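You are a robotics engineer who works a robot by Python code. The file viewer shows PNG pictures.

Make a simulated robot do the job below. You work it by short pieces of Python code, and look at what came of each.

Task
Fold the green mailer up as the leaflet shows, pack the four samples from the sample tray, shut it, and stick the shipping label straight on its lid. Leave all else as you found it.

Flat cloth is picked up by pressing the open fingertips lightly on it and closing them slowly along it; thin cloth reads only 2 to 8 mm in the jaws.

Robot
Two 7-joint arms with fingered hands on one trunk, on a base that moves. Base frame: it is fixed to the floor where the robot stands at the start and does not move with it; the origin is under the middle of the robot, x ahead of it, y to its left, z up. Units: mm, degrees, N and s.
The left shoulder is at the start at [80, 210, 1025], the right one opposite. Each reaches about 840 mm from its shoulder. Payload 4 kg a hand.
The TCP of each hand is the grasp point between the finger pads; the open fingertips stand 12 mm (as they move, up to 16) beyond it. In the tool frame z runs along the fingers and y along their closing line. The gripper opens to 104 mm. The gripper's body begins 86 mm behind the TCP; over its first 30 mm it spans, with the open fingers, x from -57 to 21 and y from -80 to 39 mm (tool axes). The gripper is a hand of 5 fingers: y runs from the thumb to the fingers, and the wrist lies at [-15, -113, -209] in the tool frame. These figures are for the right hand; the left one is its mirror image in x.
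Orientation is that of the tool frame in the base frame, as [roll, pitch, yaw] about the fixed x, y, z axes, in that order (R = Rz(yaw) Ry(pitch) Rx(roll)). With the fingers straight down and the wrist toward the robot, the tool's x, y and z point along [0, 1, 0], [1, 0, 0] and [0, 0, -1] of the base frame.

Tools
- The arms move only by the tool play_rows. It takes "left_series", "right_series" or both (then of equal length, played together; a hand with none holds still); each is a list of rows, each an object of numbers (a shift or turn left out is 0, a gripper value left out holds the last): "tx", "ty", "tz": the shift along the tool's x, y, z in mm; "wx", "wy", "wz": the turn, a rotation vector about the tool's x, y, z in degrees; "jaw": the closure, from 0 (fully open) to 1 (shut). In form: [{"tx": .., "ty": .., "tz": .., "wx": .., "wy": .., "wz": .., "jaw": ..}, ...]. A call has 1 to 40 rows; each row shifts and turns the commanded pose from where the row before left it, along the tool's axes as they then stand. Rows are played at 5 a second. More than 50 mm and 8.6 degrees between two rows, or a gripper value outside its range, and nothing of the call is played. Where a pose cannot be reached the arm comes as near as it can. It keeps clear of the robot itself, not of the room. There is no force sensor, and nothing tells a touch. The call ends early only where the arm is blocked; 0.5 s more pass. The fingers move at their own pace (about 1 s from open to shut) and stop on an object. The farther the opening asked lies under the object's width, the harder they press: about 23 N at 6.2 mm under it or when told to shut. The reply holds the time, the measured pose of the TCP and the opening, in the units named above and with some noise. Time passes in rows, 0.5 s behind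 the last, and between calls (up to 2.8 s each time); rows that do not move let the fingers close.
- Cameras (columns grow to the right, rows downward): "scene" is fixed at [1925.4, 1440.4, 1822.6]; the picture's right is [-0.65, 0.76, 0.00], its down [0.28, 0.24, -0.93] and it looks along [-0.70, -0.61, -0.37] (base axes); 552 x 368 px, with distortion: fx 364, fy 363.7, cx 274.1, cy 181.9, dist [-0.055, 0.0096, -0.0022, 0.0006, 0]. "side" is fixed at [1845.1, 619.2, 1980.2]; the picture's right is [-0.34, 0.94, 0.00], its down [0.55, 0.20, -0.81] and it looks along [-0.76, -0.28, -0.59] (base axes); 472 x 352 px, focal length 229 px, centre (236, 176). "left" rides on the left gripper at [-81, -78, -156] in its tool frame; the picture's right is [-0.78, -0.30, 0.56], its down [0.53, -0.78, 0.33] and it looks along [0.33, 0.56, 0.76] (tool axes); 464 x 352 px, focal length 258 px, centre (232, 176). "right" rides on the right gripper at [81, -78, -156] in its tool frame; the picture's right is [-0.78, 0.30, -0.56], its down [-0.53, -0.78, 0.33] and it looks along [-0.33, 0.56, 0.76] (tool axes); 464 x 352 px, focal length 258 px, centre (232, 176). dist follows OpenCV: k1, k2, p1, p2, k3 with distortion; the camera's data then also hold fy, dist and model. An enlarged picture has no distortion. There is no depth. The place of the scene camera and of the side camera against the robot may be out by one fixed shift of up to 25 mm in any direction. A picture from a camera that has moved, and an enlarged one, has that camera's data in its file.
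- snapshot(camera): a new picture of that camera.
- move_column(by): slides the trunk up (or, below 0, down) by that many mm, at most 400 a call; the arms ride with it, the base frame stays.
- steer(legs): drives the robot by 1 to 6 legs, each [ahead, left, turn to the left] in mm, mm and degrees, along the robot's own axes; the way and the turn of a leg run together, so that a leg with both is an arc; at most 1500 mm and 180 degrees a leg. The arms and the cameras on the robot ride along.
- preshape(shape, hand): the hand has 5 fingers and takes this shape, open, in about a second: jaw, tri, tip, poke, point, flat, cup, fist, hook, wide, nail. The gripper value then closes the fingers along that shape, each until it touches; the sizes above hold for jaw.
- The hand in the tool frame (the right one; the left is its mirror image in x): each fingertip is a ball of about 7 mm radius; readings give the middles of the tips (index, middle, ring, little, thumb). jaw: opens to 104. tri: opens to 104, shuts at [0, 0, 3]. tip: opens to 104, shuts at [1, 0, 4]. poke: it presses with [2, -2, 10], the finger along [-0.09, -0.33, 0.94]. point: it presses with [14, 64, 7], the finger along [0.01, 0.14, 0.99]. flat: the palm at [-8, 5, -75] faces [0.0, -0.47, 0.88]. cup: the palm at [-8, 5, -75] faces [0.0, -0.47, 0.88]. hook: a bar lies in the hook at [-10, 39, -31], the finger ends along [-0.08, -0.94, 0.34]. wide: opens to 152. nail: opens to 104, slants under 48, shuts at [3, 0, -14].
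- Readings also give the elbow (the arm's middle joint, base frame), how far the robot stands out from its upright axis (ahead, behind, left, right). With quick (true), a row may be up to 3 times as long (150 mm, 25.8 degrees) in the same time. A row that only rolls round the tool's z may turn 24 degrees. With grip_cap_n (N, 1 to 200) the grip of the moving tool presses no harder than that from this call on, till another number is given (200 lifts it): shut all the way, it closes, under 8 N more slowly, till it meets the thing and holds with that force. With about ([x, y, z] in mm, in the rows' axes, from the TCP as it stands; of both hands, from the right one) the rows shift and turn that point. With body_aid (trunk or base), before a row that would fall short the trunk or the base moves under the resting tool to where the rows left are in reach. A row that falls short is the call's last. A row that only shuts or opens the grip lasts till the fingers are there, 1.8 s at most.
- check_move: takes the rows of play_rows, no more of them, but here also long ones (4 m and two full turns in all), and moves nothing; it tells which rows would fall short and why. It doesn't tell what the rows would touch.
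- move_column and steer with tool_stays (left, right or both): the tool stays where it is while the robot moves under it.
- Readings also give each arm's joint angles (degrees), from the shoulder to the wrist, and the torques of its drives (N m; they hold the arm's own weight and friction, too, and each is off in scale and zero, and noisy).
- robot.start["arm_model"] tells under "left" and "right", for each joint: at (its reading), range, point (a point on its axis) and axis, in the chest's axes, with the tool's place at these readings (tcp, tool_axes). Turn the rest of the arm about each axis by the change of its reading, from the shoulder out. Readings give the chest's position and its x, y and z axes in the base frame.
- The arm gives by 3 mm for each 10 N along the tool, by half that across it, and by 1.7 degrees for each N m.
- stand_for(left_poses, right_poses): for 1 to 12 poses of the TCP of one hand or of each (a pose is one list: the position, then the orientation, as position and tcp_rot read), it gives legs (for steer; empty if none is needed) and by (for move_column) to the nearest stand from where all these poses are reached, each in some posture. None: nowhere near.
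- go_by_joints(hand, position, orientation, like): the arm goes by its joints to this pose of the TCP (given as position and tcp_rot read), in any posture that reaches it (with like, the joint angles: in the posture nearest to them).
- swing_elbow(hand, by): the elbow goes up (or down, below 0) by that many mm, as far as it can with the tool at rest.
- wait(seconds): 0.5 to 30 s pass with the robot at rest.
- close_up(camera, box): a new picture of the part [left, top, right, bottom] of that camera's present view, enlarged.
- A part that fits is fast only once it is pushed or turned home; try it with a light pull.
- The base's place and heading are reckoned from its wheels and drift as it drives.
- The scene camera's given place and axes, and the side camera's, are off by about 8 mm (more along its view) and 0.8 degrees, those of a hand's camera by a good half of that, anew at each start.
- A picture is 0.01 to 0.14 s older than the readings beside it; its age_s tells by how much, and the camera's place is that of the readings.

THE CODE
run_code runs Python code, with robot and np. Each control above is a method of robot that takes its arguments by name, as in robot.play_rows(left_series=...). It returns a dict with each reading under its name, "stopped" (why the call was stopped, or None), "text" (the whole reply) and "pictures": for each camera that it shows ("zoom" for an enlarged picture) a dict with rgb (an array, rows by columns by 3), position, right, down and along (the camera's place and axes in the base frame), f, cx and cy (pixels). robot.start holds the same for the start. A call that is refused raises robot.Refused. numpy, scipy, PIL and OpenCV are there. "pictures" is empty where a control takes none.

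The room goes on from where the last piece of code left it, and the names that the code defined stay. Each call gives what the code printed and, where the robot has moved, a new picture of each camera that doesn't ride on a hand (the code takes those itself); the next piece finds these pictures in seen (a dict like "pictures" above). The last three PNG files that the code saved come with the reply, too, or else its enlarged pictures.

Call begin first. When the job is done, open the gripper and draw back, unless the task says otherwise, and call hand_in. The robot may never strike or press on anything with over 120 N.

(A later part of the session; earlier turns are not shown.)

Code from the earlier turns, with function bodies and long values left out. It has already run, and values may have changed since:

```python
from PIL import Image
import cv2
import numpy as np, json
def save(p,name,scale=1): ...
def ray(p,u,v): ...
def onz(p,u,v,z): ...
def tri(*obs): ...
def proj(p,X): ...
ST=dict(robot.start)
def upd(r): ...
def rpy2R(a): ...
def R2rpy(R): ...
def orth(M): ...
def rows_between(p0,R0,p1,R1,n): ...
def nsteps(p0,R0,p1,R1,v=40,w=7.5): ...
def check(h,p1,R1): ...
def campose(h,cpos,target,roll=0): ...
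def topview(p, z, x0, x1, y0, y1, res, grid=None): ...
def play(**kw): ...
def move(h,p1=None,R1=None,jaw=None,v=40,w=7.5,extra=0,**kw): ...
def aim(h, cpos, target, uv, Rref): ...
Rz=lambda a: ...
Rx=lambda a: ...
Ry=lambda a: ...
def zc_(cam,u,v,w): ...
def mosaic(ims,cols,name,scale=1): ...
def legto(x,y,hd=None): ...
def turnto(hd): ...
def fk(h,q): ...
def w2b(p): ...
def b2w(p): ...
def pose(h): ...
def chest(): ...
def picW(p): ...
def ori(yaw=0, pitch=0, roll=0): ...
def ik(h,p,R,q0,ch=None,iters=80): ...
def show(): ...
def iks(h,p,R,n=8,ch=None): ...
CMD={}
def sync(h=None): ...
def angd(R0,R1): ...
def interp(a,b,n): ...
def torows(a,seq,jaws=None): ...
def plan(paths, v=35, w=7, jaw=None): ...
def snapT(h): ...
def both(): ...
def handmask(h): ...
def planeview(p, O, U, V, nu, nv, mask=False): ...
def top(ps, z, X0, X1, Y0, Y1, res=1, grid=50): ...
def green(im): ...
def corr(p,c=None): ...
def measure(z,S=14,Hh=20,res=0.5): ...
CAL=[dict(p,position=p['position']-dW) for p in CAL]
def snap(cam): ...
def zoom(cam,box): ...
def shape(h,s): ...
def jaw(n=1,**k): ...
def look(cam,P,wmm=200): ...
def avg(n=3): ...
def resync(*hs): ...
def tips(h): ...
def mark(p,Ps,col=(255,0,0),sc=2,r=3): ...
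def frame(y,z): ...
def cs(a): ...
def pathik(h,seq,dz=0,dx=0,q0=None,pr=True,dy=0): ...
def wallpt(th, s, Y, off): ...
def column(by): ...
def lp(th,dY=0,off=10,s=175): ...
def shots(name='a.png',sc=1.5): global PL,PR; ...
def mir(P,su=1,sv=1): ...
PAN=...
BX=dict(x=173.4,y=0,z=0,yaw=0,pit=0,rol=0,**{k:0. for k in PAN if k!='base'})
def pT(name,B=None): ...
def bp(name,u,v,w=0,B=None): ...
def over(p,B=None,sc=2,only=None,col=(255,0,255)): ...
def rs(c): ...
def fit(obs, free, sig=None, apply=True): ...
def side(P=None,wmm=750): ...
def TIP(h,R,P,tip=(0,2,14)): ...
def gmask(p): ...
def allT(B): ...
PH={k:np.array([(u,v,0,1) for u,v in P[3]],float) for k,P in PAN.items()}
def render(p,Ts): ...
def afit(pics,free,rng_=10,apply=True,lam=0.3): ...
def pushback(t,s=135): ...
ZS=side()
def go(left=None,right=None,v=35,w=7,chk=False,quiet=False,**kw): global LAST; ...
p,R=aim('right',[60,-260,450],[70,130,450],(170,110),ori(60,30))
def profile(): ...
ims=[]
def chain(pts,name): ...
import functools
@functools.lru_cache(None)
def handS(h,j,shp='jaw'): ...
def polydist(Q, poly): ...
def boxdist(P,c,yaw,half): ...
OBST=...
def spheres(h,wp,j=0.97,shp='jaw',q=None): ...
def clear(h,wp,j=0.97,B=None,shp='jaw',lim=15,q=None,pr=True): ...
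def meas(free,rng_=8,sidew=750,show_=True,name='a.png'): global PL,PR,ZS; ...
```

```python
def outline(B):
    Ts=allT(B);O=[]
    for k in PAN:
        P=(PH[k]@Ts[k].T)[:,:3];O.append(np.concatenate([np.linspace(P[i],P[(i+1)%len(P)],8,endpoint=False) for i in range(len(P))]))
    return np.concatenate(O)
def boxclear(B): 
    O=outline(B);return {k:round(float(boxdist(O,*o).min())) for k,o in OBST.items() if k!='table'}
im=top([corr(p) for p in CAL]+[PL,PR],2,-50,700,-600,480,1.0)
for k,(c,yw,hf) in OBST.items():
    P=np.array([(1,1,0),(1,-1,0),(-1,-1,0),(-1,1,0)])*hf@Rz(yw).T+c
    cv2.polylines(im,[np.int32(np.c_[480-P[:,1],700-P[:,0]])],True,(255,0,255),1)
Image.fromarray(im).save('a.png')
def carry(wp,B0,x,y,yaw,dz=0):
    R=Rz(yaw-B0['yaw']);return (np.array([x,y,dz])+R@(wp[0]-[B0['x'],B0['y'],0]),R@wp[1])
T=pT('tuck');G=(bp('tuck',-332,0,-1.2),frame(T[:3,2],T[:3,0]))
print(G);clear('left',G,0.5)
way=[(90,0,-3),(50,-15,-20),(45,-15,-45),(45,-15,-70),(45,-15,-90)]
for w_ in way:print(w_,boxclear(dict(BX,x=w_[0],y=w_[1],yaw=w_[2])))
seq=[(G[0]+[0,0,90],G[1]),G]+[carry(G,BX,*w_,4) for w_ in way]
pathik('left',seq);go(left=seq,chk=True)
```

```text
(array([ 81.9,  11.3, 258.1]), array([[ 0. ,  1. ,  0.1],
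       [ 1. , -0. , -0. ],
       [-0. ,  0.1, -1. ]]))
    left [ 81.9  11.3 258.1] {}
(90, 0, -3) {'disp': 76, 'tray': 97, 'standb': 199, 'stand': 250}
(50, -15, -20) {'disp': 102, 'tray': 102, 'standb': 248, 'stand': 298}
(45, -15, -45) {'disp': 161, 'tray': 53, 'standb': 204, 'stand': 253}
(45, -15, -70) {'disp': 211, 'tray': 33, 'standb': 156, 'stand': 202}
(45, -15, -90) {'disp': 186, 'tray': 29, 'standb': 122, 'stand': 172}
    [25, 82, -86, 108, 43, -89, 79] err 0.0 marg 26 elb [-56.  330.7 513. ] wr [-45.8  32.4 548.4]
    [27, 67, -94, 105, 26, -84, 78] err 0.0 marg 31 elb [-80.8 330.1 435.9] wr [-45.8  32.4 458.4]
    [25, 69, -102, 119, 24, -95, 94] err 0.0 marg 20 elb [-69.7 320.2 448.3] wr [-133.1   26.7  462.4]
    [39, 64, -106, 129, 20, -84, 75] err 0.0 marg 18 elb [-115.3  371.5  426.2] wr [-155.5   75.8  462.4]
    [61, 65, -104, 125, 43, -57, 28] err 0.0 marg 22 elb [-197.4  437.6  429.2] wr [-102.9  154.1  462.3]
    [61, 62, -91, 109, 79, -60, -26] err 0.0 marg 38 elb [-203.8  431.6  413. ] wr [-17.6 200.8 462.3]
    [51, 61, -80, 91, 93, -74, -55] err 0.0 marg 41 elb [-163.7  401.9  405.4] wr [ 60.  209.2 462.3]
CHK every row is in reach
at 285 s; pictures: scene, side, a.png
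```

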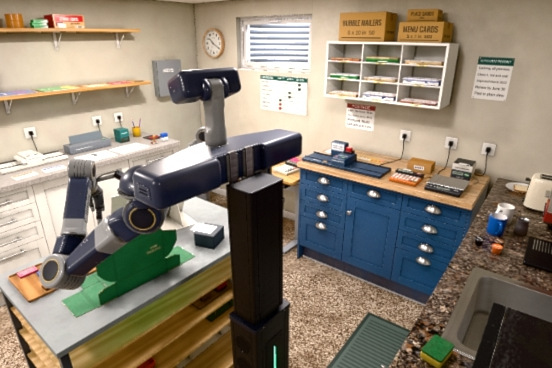

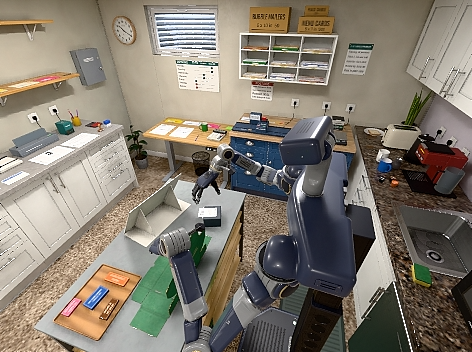

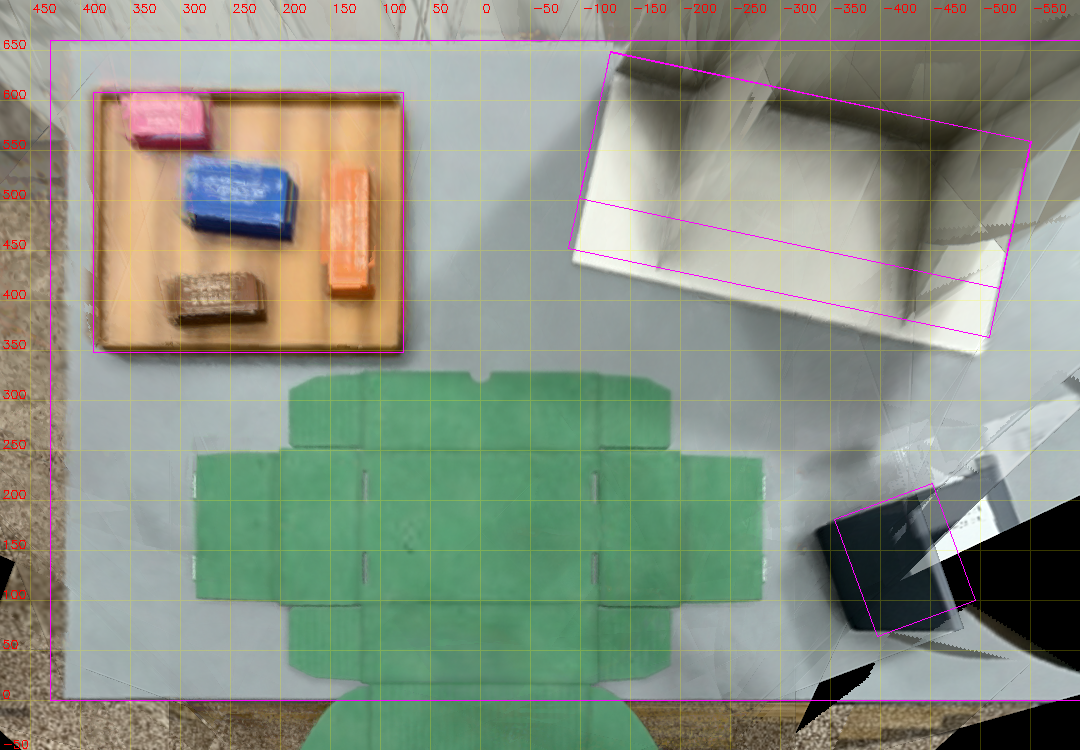

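```python
OBST.update(disp=([135,-400,38],20,[56,56,40]),standb=([490,-315,2],-12,[102,215,3]),table=([330,-185,-25],0,[330,600,25]))
go(right=([40,-330,380],ori(50)))
jaw(left=0.45)
go(left=[(G[0]+[0,0,90],G[1]),G],v=25)
jaw(2,left=1,cap=25)
B0=dict(BX)
go(left=[carry(G,B0,B0['x'],B0['y'],B0['yaw'],4)]+[carry(G,B0,*w_,4) for w_ in way[:2]],v=12,w=4)
BX.update(x=50,y=-15,yaw=-20);meas(['x','y','yaw','back','lid','tuck','pit','z'])
```

```text
right at [  39.9 -330.5  379.5] dev [-0.1 -0.5 -0.5] ang 0.5 w 96.3 J [66, 60, -50, 96, 82, -97, -34]
left w 56.2 tips [[-5.9, 36.1, 4.1], [10.8, 36.1, 4.6], [27.5, 35.6, 0.6], [41.7, 38.2, -12.1], [0.4, -36.5, 2.8]]
left at [ 82.9  13.5 258.3] dev [1.1 2.2 0.2] ang 0.3 w 56.2 J [25, 43, -74, 106, 8, -91, 56]
left w 0.2 tips [[-7.1, 2.1, 3.8], [11.8, 2.1, 2.7], [26.8, 1.9, -0.3], [41.6, 2.0, -11.5], [-0.8, -9.6, 3.3]]
left at [-40.1  20.1 262.2] dev [-0.3  2.4  0.1] ang 0.3 w 0.2 J [48, 35, -98, 129, 6, -90, 46]
{'x': 51.7, 'y': -1.2, 'yaw': -12.3, 'back': 86.9, 'lid': -2.8, 'tuck': 2.2, 'pit': 0.0, 'z': -3.8} cost 9186
at 302 s; pictures: scene, side, a.png
```

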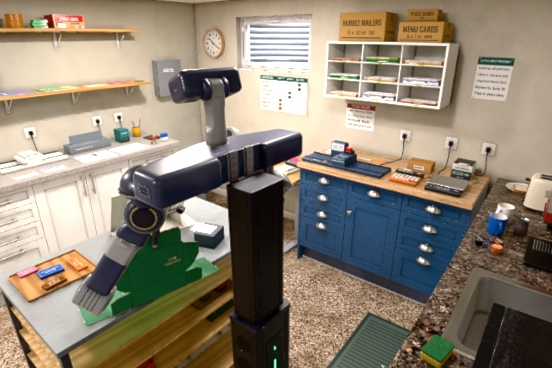

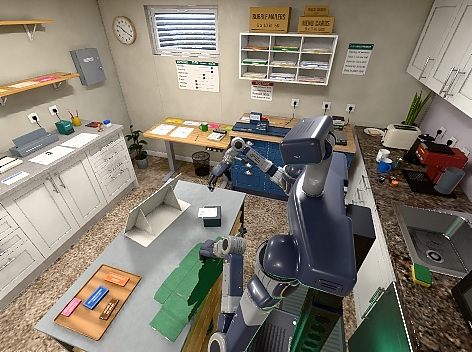

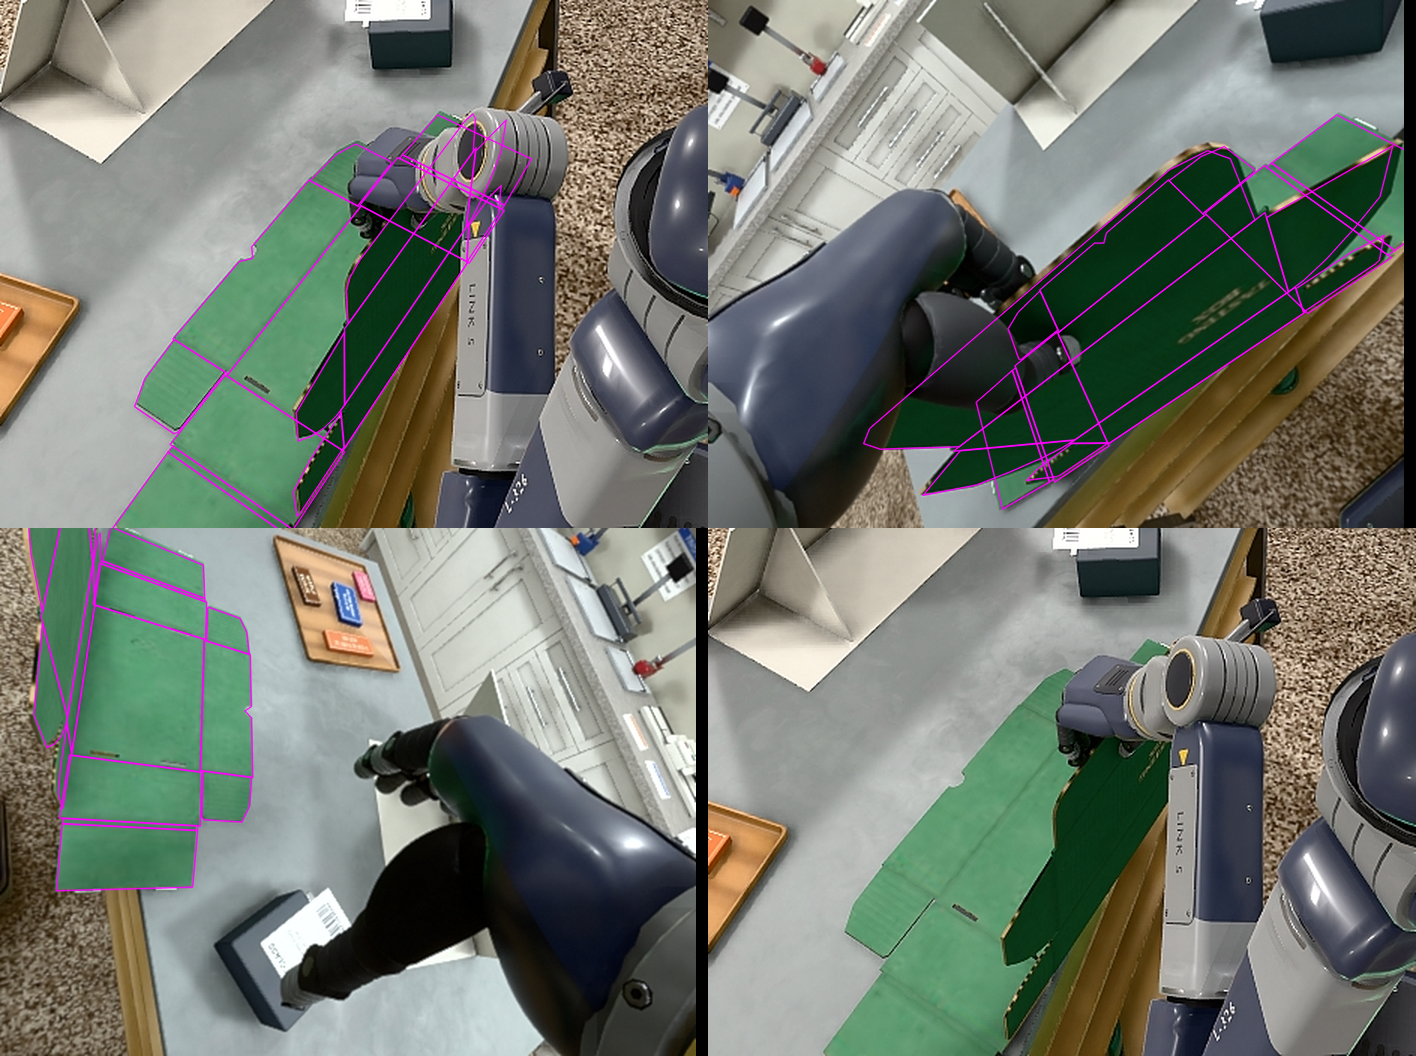

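```python
BX.update(z=0,pit=0)
go(left=[carry(G,B0,48,-25,y,5) for y in(-30,-40,-50,-60)],v=12,w=3)
BX.update(x=50,y=-15,yaw=-52);meas(['x','y','yaw','back','lid','tuck']);print(boxclear(BX))
```

```text
left at [ -0.2  59.3 263.7] dev [-0.4  1.4  0.6] ang 0.4 w 0.2 J [62, 56, -92, 116, 63, -62, -7]
{'x': 52.9, 'y': -12.6, 'yaw': -52.0, 'back': 87.1, 'lid': -2.8, 'tuck': 6.8} cost 10144
{'disp': 143, 'tray': 28, 'standb': 168, 'stand': 234}
at 310 s; pictures: scene, side, a.png
```

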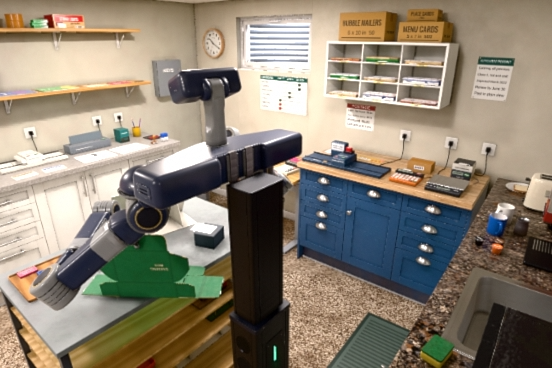

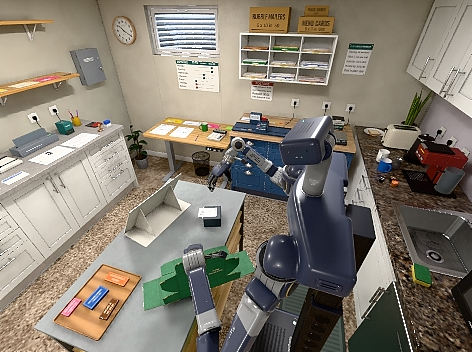

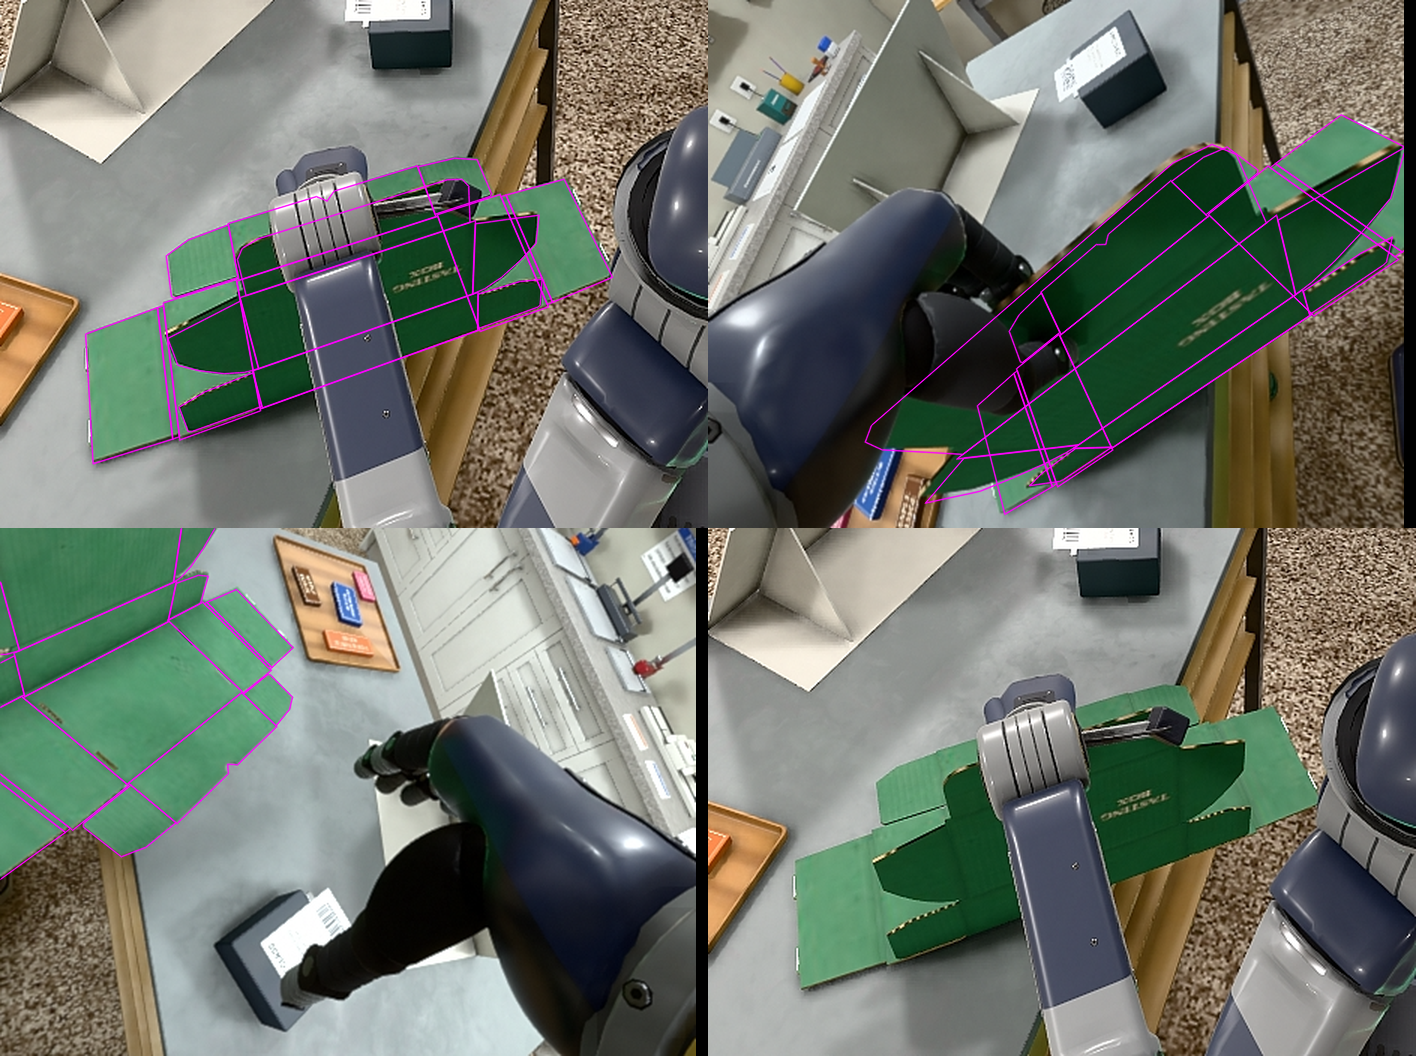

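```python
seq=[carry(G,B0,48,-40,y,5) for y in(-70,-80,-90,-100,-108)]+[carry(G,B0,52,-40,-108,0)]
if go(left=seq,chk=True):
    go(left=seq,v=12,w=3)
    jaw(left=0.4)
    go(left=(CMD['left'][0]+[0,0,110],None),v=25)
    go(left=([60,260,400],ori(-50)))
    BX.update(x=60,y=-35,yaw=-100,tuck=0,lid=0);meas(['x','y','yaw','back','lid','tuck']);print(boxclear(BX))
```

```text
CHK every row is in reach
left at [ 82.2  52.  259.9] dev [0.6 1.  1.8] ang 0.5 w 0.2 J [34, 67, -77, 71, 103, -81, -74]
left w 61.1 tips [[-6.0, 38.2, 4.0], [10.6, 37.9, 4.5], [27.2, 38.5, -0.6], [42.3, 41.6, -12.3], [0.0, -38.7, 3.9]]
left at [ 82.7  52.6 369.6] dev [1.2 1.6 1.5] ang 0.4 w 61.1 J [33, 79, -70, 74, 110, -89, -65]
left at [ 58.  259.9 401.6] dev [-2.  -0.1  1.6] ang 0.6 w 61.4 J [75, 80, -69, 100, 98, -78, -26]
{'x': 60.4, 'y': -31.5, 'yaw': -102.1, 'back': 87.1, 'lid': -2.5, 'tuck': 0.5} cost 5628
{'disp': 118, 'tray': 94, 'standb': 94, 'stand': 162}
at 326 s; pictures: scene, side, a.png
```

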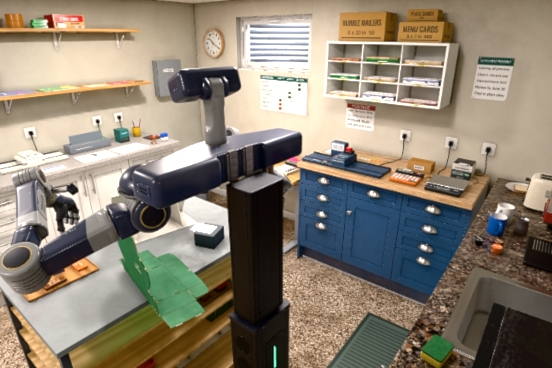

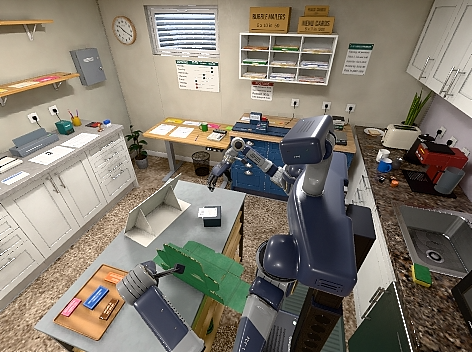

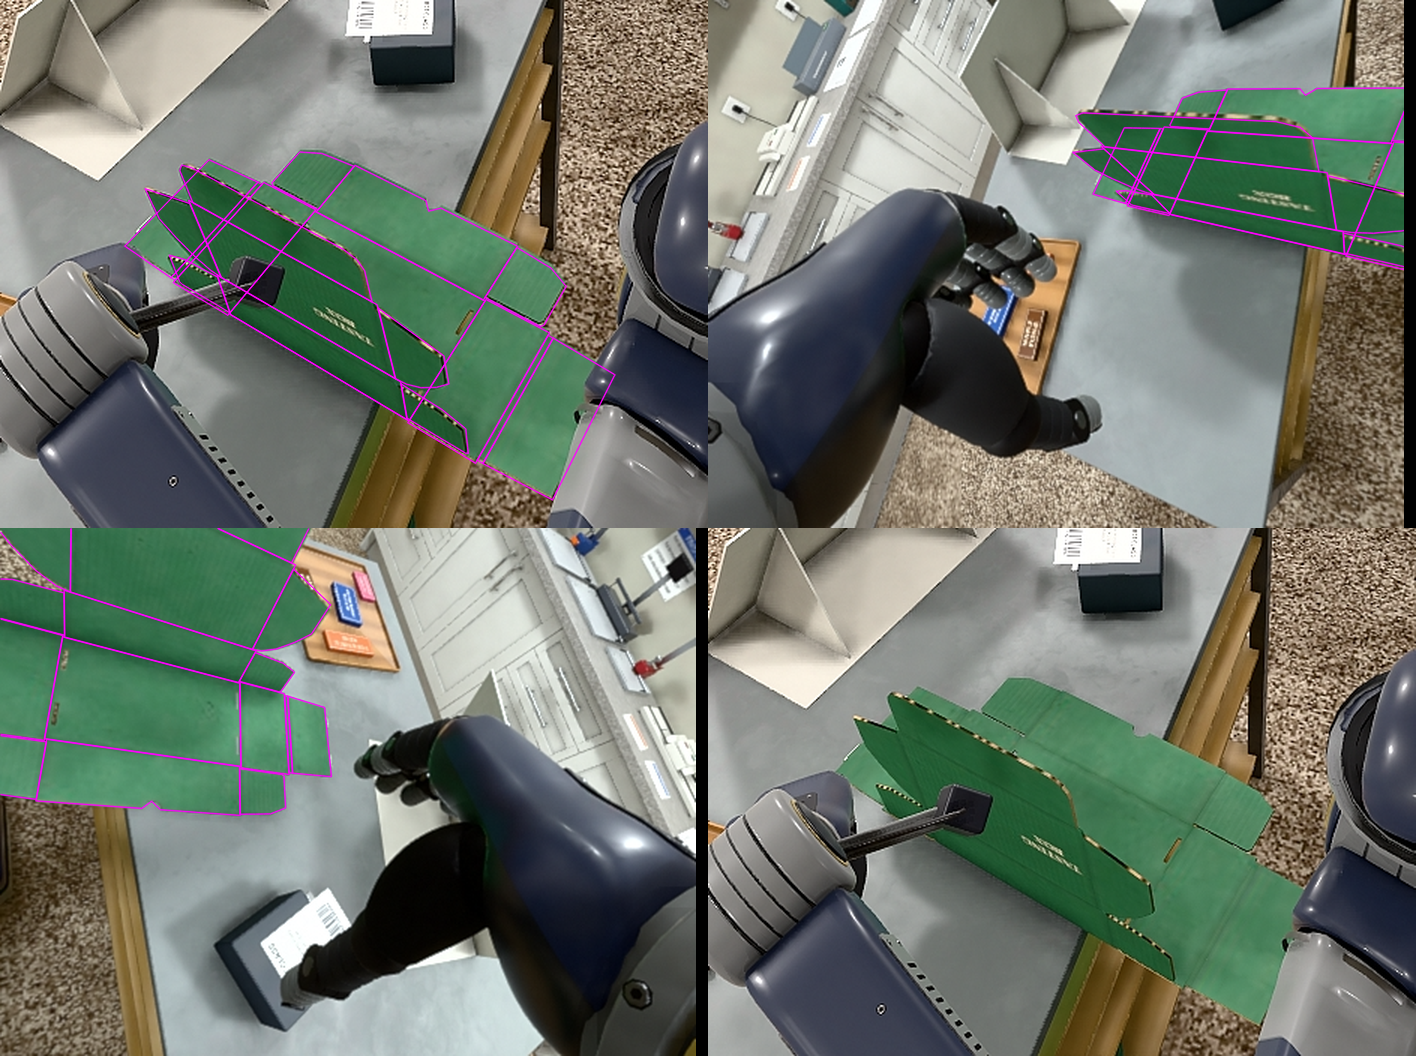

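```python
T=pT('tuck');G=(bp('tuck',-332,0,-1.2),frame(-T[:3,2],T[:3,0]));B0=dict(BX)
way=[(60,-25,-110),(60,0,-125),(60,20,-145),(62,30,-165),(66,30,-186)]
for w_ in way:print(w_,boxclear(dict(BX,x=w_[0],y=w_[1],yaw=w_[2])))
seq=[(G[0]+[0,0,100],G[1],0.45),G]+[carry(G,B0,B0['x'],B0['y'],B0['yaw'],5)]+[carry(G,B0,*w_,5) for w_ in way]
go(left=([20,340,400],ori(-30)))
if go(right=seq,chk=True):
    go(right=seq[0]);jaw(right=0.45);go(right=G,v=25);jaw(2,right=1,cap=25)
    go(right=seq[2:],v=12,w=3)
    BX.update(x=66,y=30,yaw=-180);meas(['x','y','yaw','back','lid','tuck']);print(boxclear(BX))
```

```text
(60, -25, -110) {'disp': 107, 'tray': 121, 'standb': 89, 'stand': 157}
(60, 0, -125) {'disp': 111, 'tray': 150, 'standb': 96, 'stand': 164}
(60, 20, -145) {'disp': 76, 'tray': 190, 'standb': 133, 'stand': 201}
(62, 30, -165) {'disp': 91, 'tray': 212, 'standb': 197, 'stand': 265}
(66, 30, -186) {'disp': 86, 'tray': 182, 'standb': 284, 'stand': 343}
left at [ 18.2 341.4 403.3] dev [-1.8  1.4  3.3] ang 0.4 w 61.4 J [92, 79, -68, 106, 95, -78, -16]
CHK every row is in reach
right at [ 82.8  61.9 359.4] dev [ 2.  -2.1  1.6] ang 0.4 w 57.4 J [5, 73, -60, 74, 74, -81, -19]
right w 57.4 tips [[6.2, 35.2, 4.3], [-10.6, 36.9, 4.2], [-26.3, 35.7, 0.3], [-41.9, 38.0, -11.5], [0.0, -36.4, 3.1]]
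right at [ 82.4  63.  259.3] dev [ 1.6 -1.   1.5] ang 0.4 w 57.4 J [6, 62, -66, 73, 68, -71, -24]
right w 0.0 tips [[5.2, 3.7, 4.4], [-11.7, 2.4, 1.8], [-27.0, 0.3, 0.0], [-42.0, 1.2, -12.6], [0.0, -8.2, 2.3]]
right at [163.6  17.1 265.6] dev [ 0.4 -2.7  2.8] ang 0.4 w 0.0 J [-1, 65, -67, 68, 29, -85, 64]
{'x': 49.7, 'y': 34.6, 'yaw': -189.3, 'back': 84.4, 'lid': -6.0, 'tuck': 8.5} cost 8728
{'disp': 100, 'tray': 182, 'standb': 314, 'stand': 348}
at 345 s; pictures: scene, side, a.png
```

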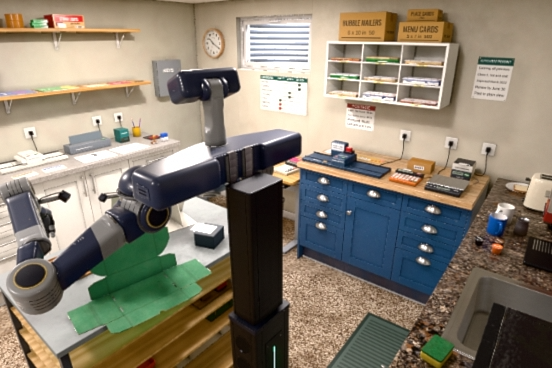

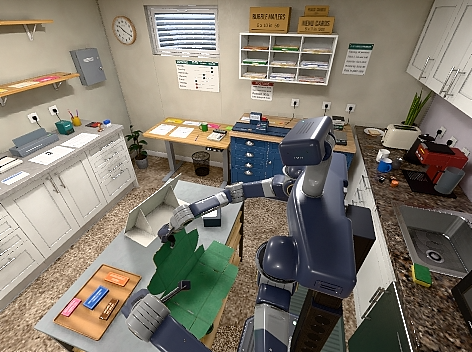

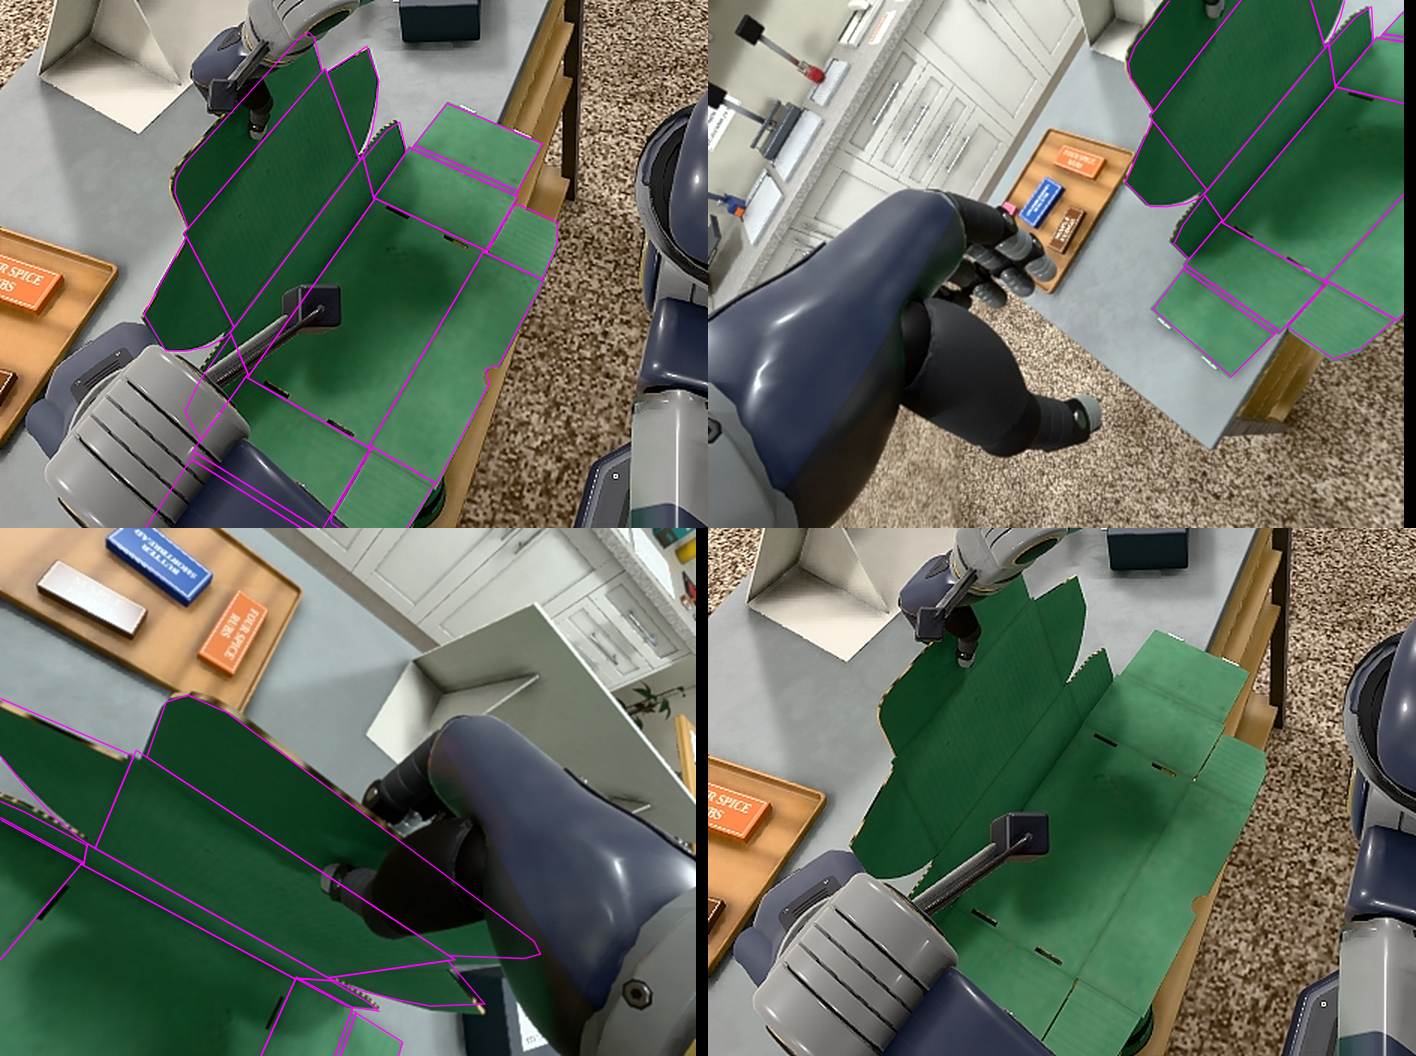

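```python
go(right=[carry(G,B0,76,25,-178,3),carry(G,B0,76,25,-178,-2)],v=8,w=2)
jaw(right=0.4)
go(right=(CMD['right'][0]+[0,0,110],None),v=25)
go(right=([20,-230,300],ori(20)),left=([20,270,300],ori(-20)))
BX.update(x=72,y=25,yaw=-180,tuck=0,lid=-2,back=87);meas(['x','y','yaw','back','lid','tuck']);print(boxclear(BX))
```

```text
right at [176.2  26.8 257.8] dev [ 2.6 -1.6  2. ] ang 0.4 w 0.0 J [-1, 65, -66, 65, 31, -80, 56]
right w 61.1 tips [[6.2, 37.5, 3.7], [-11.7, 38.4, 4.1], [-28.2, 39.3, -0.2], [-41.9, 41.1, -12.2], [0.7, -38.7, 3.1]]
right at [176.1  26.6 368.6] dev [ 2.5 -1.8  2.8] ang 0.4 w 61.5 J [-2, 76, -60, 68, 37, -91, 53]
left at [ 21.  271.9 302.2] dev [1.  1.9 2.2] ang 0.5 w 61.4 J [90, 67, -86, 118, 66, -67, 7]
right at [  20.4 -231.4  299.8] dev [ 0.4 -1.4 -0.2] ang 0.4 w 61.5 J [70, 48, -76, 120, 47, -82, 12]
{'x': 61.6, 'y': 34.3, 'yaw': -183.6, 'back': 81.2, 'lid': 3.8, 'tuck': -2.6} cost 13973
{'disp': 89, 'tray': 194, 'standb': 278, 'stand': 334}
at 353 s; pictures: scene, side, a.png
```

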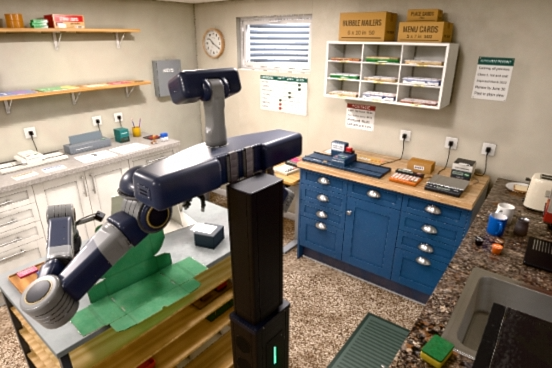

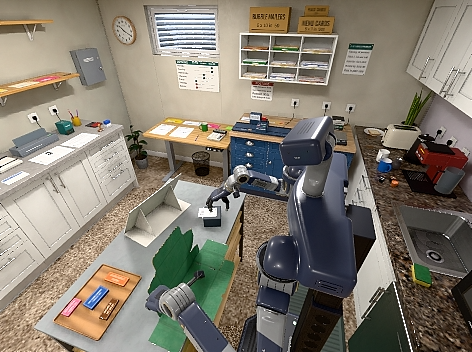

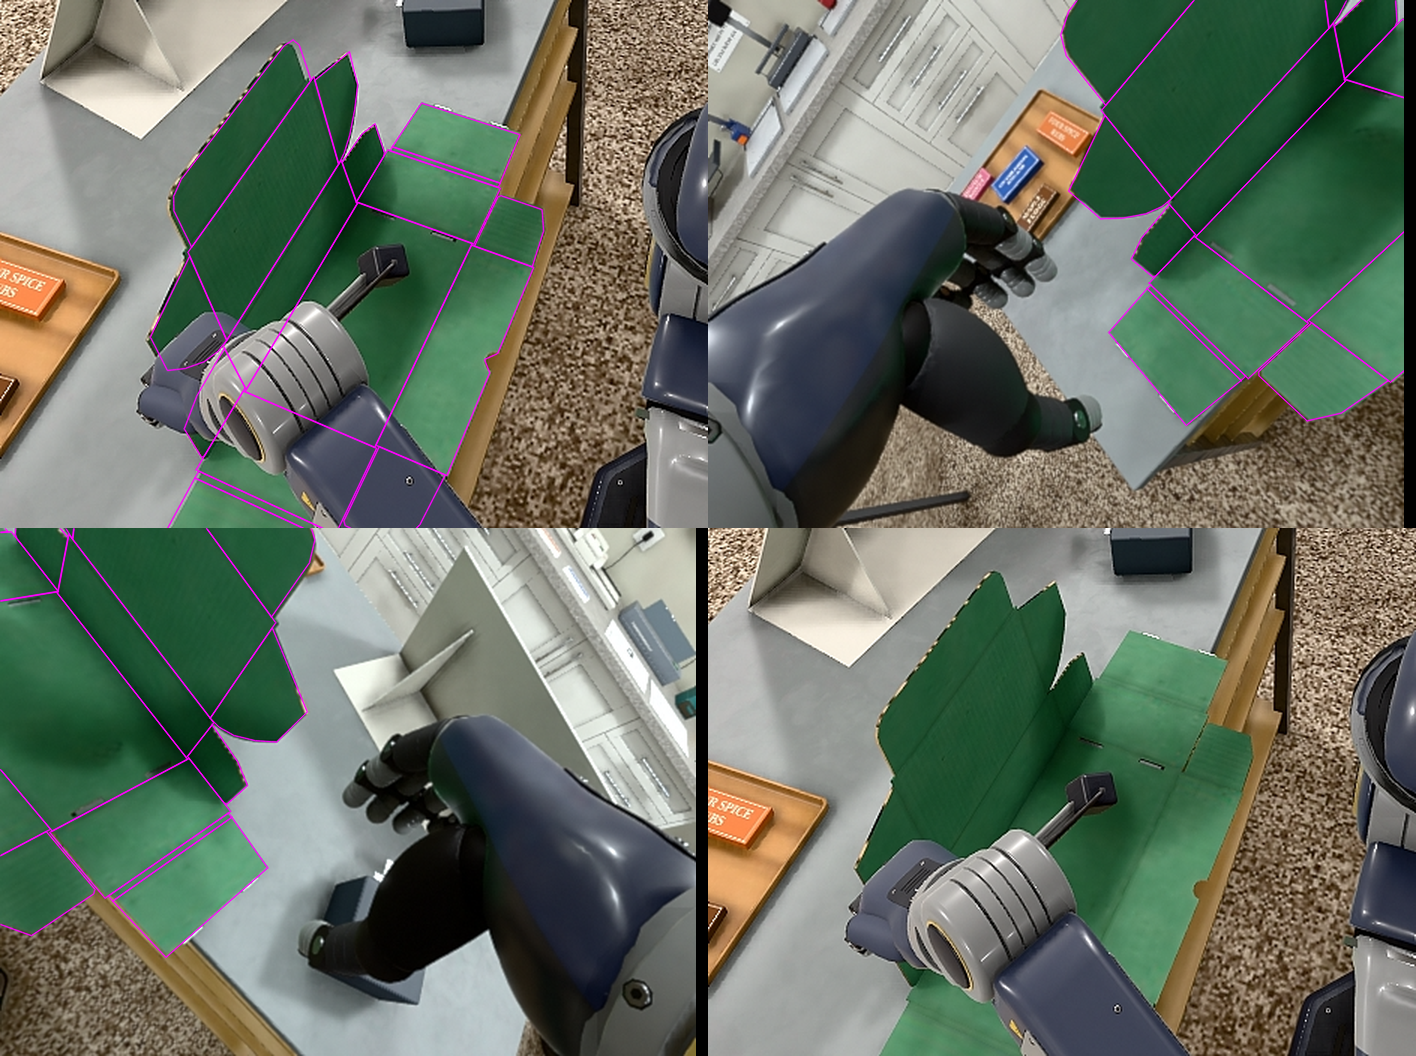

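```python
_handS0=handS
@functools.lru_cache(None)
def handS(h,j,shp='jaw'):
    if shp!='flat':return _handS0(h,j,shp)
    n,A=_handS0('left',0,'jaw');keep=np.isin(n,['palm','wrist','cam']);S=[(a,b) for a,b in zip(n[keep],A[keep])]
    S+=chain([(-11,30,-75,10),(-12,99,-21,7.5)],'index')+chain([(10,31,-76,10),(11,108,-16,7.5)],'middle')+chain([(30,29,-77,10),(33,100,-21,7.5)],'ring')+chain([(48,22,-80,9),(55,78,-33,7.5)],'little')+chain([(-8,-22,-88,15),(-25,12,-68,11),(-40,60,-44,8)],'thumb')
    A=np.array([s[1] for s in S])
    if h=='right':A[:,0]*=-1
    return np.array([s[0] for s in S]),A
def touch(h,R,tip,panel,u,v,B,j=0.97,shp='jaw',side=-1,also=()):
    # put tool point tip over panel point (u,v) on the given face, backed off along the normal until it just touches
    T=pT(panel,B);n=T[:3,2]*side;P=bp(panel,u,v,0,B)-R@np.array(tip,float)
    nm,A=handS(h,round(float(j),2),shp)
    def dist(o):
        Q=P+n*o+A[:,:3]@R.T;ds=[]
        for k in(panel,)+tuple(also):
            Tk=pT(k,B);ds.append((polydist((Q-Tk[:3,3])@Tk[:3,:3],PAN[k][3])-A[:,3]).min())
        return min(ds)
    o=120
    while o>-20:
        d=dist(o)
        if d<0.15:break
        o-=max(0.15,d*0.9)
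    return (P+n*o,R)
BX.update(back=84,lid=0,tuck=0)
column(-140);resync()
HOLD=(bp('base',-5,140,14),ori(82));clear('right',HOLD,0,dict(BX,front=125));pathik('right',[HOLD])
FW=[]
for th in range(0,126,10):
    R=ori(-35,np.interp(th,[0,60,125],[30,25,0]));B=dict(BX,front=th)
    FW.append(touch('left',R,(11,108,-16),'front',76.2+56,-35,B,0,'flat',also=('efM',)));clear('left',FW[-1],0,B,'flat')
pathik('left',FW[::3])
```

```text
resync left [ 0.2  0.5 -1.2] 0.3
resync right [ 1.7 -0.9  0.5] 0.0
    right [  57.7 -105.8   17. ] {'base': (-0.5, 'index'), 'sP': (1.5, 'thumb'), 'rP': (1.5, 'thumb'), 'iP': (3.8, 'thumb'), 'table': (2.5, 'index')}
    [40, 47, -78, 78, 77, -67, -57] err 0.0 marg 48 elb [-192.4 -388.2  214.6] wr [  56.7 -220.2  226.2]
    left [-144.5  117.7  -80.6] {'front': (0.0, 'ring'), 'efM': (11.5, 'little')}
    left [-146.5  118.3  -65.8] {'front': (0.1, 'ring'), 'efM': (12.2, 'little')}
    left [-146.7  118.8  -54.3] {'front': (0.1, 'ring'), 'efM': (14.3, 'little')}
    left [-145.6  119.2  -43.8] {'front': (0.1, 'ring')}
    left [-142.8  119.5  -33.7] {'front': (0.1, 'ring')}
    left [-138.6  119.7  -24.2] {'front': (0.1, 'ring')}
    left [-132.9  119.8  -15.5] {'front': (0.1, 'ring')}
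    left [-128.6  121.6   -3.1] {'front': (0.1, 'ring')}
    left [-122.7  123.     8.3] {'front': (0.1, 'ring')}
    left [-115.4  124.    18.3] {'front': (0.1, 'ring')}
    left [-107.   124.8   26.7] {'front': (0.1, 'ring')}
    left [-98.  125.3  33.2] {'front': (0.1, 'ring')}
    left [-88.6 125.5  37.7] {'front': (0.1, 'ring')}
    [107, 60, -147, 104, 56, 32, -35] err 348.6 marg 0 elb [-405.2  447.6  278.7] wr [-203.8  292.7  117.9]
    [107, 65, -147, 114, 67, 28, -46] err 332.5 marg 0 elb [-407.8  458.3  302.3] wr [-211.3  281.2  159.5]
    [107, 66, -147, 118, 83, 21, -59] err 261.9 marg 0 elb [-408.4  460.5  308. ] wr [-215.   270.1  178.8]
    [91, 71, -147, 126, 143, 29, -98] err 116.1 marg 0 elb [-329.9  482.1  334.3] wr [-210.6  233.5  214.7]
    [52, 92, -147, 128, 164, 41, -74] err 54.4 marg 0 elb [-138.9  428.   443.5] wr [-172.4  200.8  249.5]
at 357 s; pictures: scene, side
```

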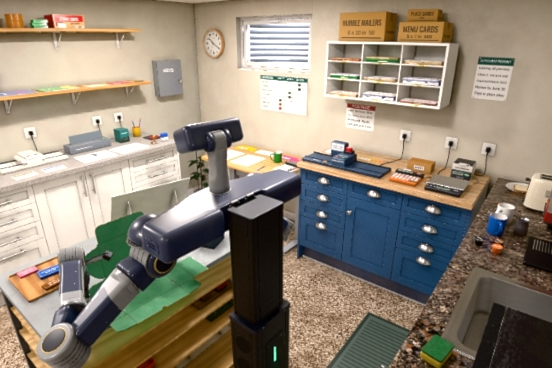

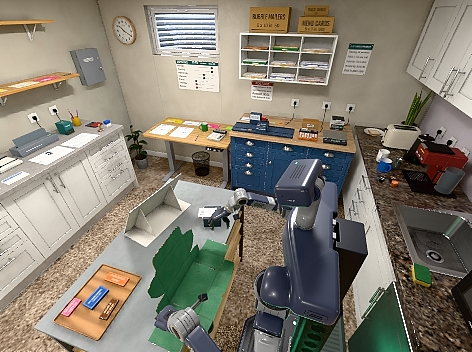

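```python
c,C=chest()
for dx in(0,-100):
  for k in(0,6,12):
    print('dx',dx,'k',k)
    for o in iks('left',*FW[k],n=10,ch=(c+[dx,0,0],C)):print('    ',np.round(o[0]).astype(int).tolist(),round(o[1]),o[2])
go(left=[([-150,250,100],FW[0][1]),(FW[0][0]+[-40,0,-10],None)]+FW,chk=True)
```

```text
dx 0 k 0
     [-81, -55, 7, 94, -110, -40, 141] 11 [-358.2  447.3  260.3]
     [32, -39, 7, 94, 85, -64, -119] 27 [-504.2   88.   200.3]
     [-53, -51, 11, 94, 23, 23, -9] 15 [-470.8  392.1  245.5]
dx 0 k 6
     [10, -46, 10, 113, 80, -48, -96] 20 [-552.3  157.1  224.1]
     [2, -47, 12, 113, -97, 42, 85] 19 [-558.6  188.2  228.4]
dx 0 k 12
     [80, 71, -137, 128, 12, -40, 51] 10 [-278.3  476.9  329.5]
     [25, -24, -13, 128, -157, 77, 132] 7 [-457.4  139.5  153.1]
     [-38, -29, 31, 128, 28, -65, -22] 19 [-457.4  287.7  164.7]
     [30, -25, -16, 128, 23, -78, -50] 19 [-455.4  130.2  154.1]
dx -100 k 0
     [17, -25, 4, 90, -98, 50, 75] 41 [-565.   151.8  154.8]
     [6, -25, 10, 90, 87, -45, -104] 41 [-572.5  177.8  156. ]
     [-89, -51, 26, 90, -111, -26, 149] 15 [-431.7  435.   238.8]
     [-53, -37, 29, 90, -37, 16, 50] 29 [-545.7  346.5  188.7]
dx -100 k 6
     [106, 50, -144, 106, -11, -4, 42] 1 [-495.   422.3  235.8]
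     [-34, -32, 29, 106, 70, -30, -65] 34 [-574.3  286.9  174. ]
     [-82, -54, 35, 106, 120, 9, -83] 12 [-463.1  443.3  255. ]
     [-68, -47, 36, 106, 46, -6, -20] 19 [-515.9  403.   222.2]
     [90, 59, -147, 106, -69, -16, 111] 0 [-428.8  457.6  274.4]
     [-74, -50, 36, 106, -6, -4, 37] 16 [-496.5  421.1  234.8]
dx -100 k 12
     [77, 51, -110, 112, 39, -51, 12] 30 [-382.6  427.4  233.8]
     [-47, 84, 128, 112, 152, 75, 56] 12 [-239.9  -43.   398.6]
     [26, -1, -21, 112, 23, -80, -37] 35 [-451.4  187.7  118.1]
     [46, -1, -40, 112, -157, 80, 143] 7 [-451.2  185.3  118.1]
     [5, -1, 0, 112, 23, -79, -36] 35 [-451.5  189.6  118.1]
     [-43, -1, 48, 112, 24, -79, -35] 35 [-451.8  195.3  118.1]
CHK every row is in reach
at 357 s; pictures: scene, side
```

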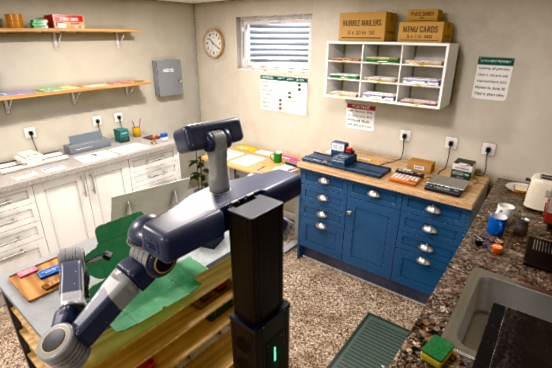

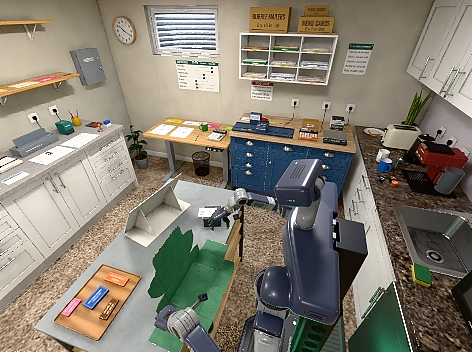

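```python
jaw(right=0)
H=HOLD[0]
go(right=[([H[0]-10,H[1]-40,140],HOLD[1]),([H[0],H[1],40],None)])
go(right=[([H[0],H[1],24],None),([H[0],H[1],10],None)],v=10)
go(left=([-120,250,160],ori(-35,15)))
shape('left','flat');jaw(left=0)
go(left=[([-190,180,40],FW[0][1]),(FW[0][0]+[-45,25,-12],None),(FW[0][0]+[0,0,-12],None)],v=25)
meas(['x','y','yaw'])
```

```text
right w 96.4 tips [[5.7, 55.3, 4.0], [-10.4, 58.5, 3.8], [-28.0, 59.9, -0.2], [-43.6, 56.5, -18.5], [0.7, -60.0, 0.9]]
right at [  60.6 -103.8   39.9] dev [ 2.9  2.  -0.1] ang 0.3 w 96.4 J [40, 50, -78, 81, 77, -69, -54]
right at [  58.8 -102.3   18.4] dev [1.1 3.5 8.4] ang 1.6 w 95.3 J [41, 46, -78, 79, 77, -66, -58]
MSG ['left hand out of reach, approached as far as the arm can: row 5 (row 5: joint 1, 6 at its end (1 is at the shoulder); short by 15.0 mm and 2.0 degrees)']
Traceback (most recent call last):
  File "code55", line 6, in <module>
    go(left=([-120,250,160],ori(-35,15)))
    ~~^^^^^^^^^^^^^^^^^^^^^^^^^^^^^^^^^^^
  File "code45", line 21, in go
    raise RuntimeError('move ended early: '+str(r.get('stopped')))
RuntimeError: move ended early: None
at 373 s; pictures: scene, side
```

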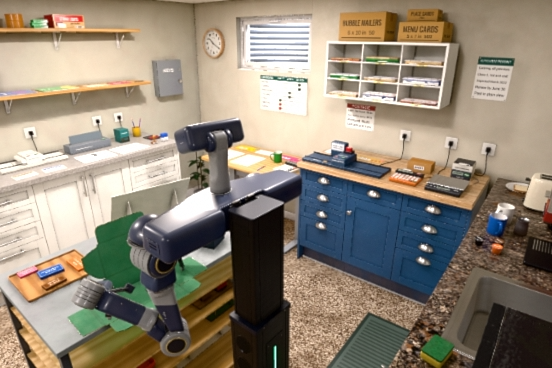

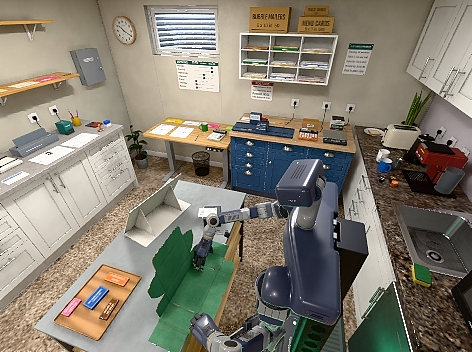

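```python
show()
seq=[([-170,190,40],FW[0][1]),(FW[0][0]+[-35,25,-12],None),(FW[0][0]+[0,0,-12],None)]
ok=go(left=seq+FW,chk=True)
```

```text
left [-103.7  251.8  157.2] y [0.81, -0.54, 0.24] z [0.2, -0.13, -0.97] w 61.4 J [91.6, 0.1, -30.1, 133.0, 60.5, -116.9, -56.0] elb [-341.6  169.4  119.2]
right [  58.  -102.5   17.2] y [0.14, 0.99, 0.02] z [0.01, 0.02, -1.0] w 93.8 J [40.4, 46.8, -78.2, 78.4, 76.9, -66.7, -57.7] elb [-204.1 -395.   207.7]
base [1242.6, 727.4, -87.2] chestW [-410.7  -13.7  418.3] t 372.8
CHK left hand would fall short: row 1, 2, 3, 4 (row 1: joint 1, 6 at its end (1 is at the shoulder); short by 27.0 mm and 3.0 degrees; another posture of the arm reaches the last pose; with body_aid the robot looks for a place from which the rows are in reach)
at 376 s; pictures: scene, side
```

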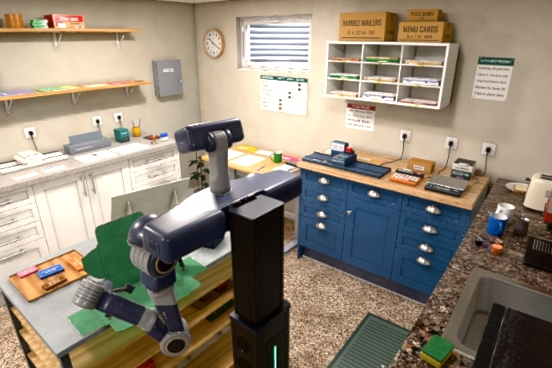

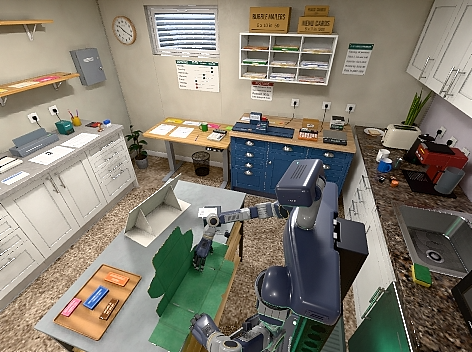

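```python
go(right=[([H[0],H[1],60],None),([H[0],H[1]-60,200],ori(50))],left=[([-60,252,170],None),([20,230,200],ori(-30,10))])
def steer(*legs):
    upd(robot.steer(legs=[[float(a) for a in l] for l in legs]));sync()
steer([-100,45,0]);resync();show();print(ST['chest axes'])
meas(['x','y','yaw','back','lid'])
```

```text
left at [ 20.7 232.5 201.3] dev [0.7 2.5 1.3] ang 0.4 w 61.4 J [71, 32, -46, 122, 56, -96, -19]
right at [  57.5 -163.   200.3] dev [-0.2  2.8  0.3] ang 0.2 w 98.3 J [51, 61, -67, 105, 70, -80, -9]
resync left [-0.3  0.2  0.2] 0.1
resync right [-0.  -0.1  0.1] 0.1
left [-78.6 281.7 201.4] y [0.86, -0.49, 0.17] z [0.15, -0.09, -0.99] w 61.4 J [70.4, 31.7, -46.4, 121.9, 55.3, -95.4, -18.3] elb [-392.9  374.3  155. ]
right [ -41.1 -113.5  199.6] y [0.64, 0.76, 0.0] z [0.0, 0.0, -1.0] w 98.3 J [50.9, 60.3, -66.8, 104.6, 70.5, -79.8, -9.9] elb [-306.9 -401.2  260.4]
base [1282.9, 832.3, -87.2] chestW [-509.3   36.8  417. ] t 383.7
[[0.0488, -0.9988, -0.0072], [0.9988, 0.0489, -0.0099], [0.0102, -0.0067, 0.9999]]
{'x': 62.6, 'y': 35.6, 'yaw': -183.3, 'back': 84.0, 'lid': -0.9} cost 9451
at 384 s; pictures: scene, side, a.png
```

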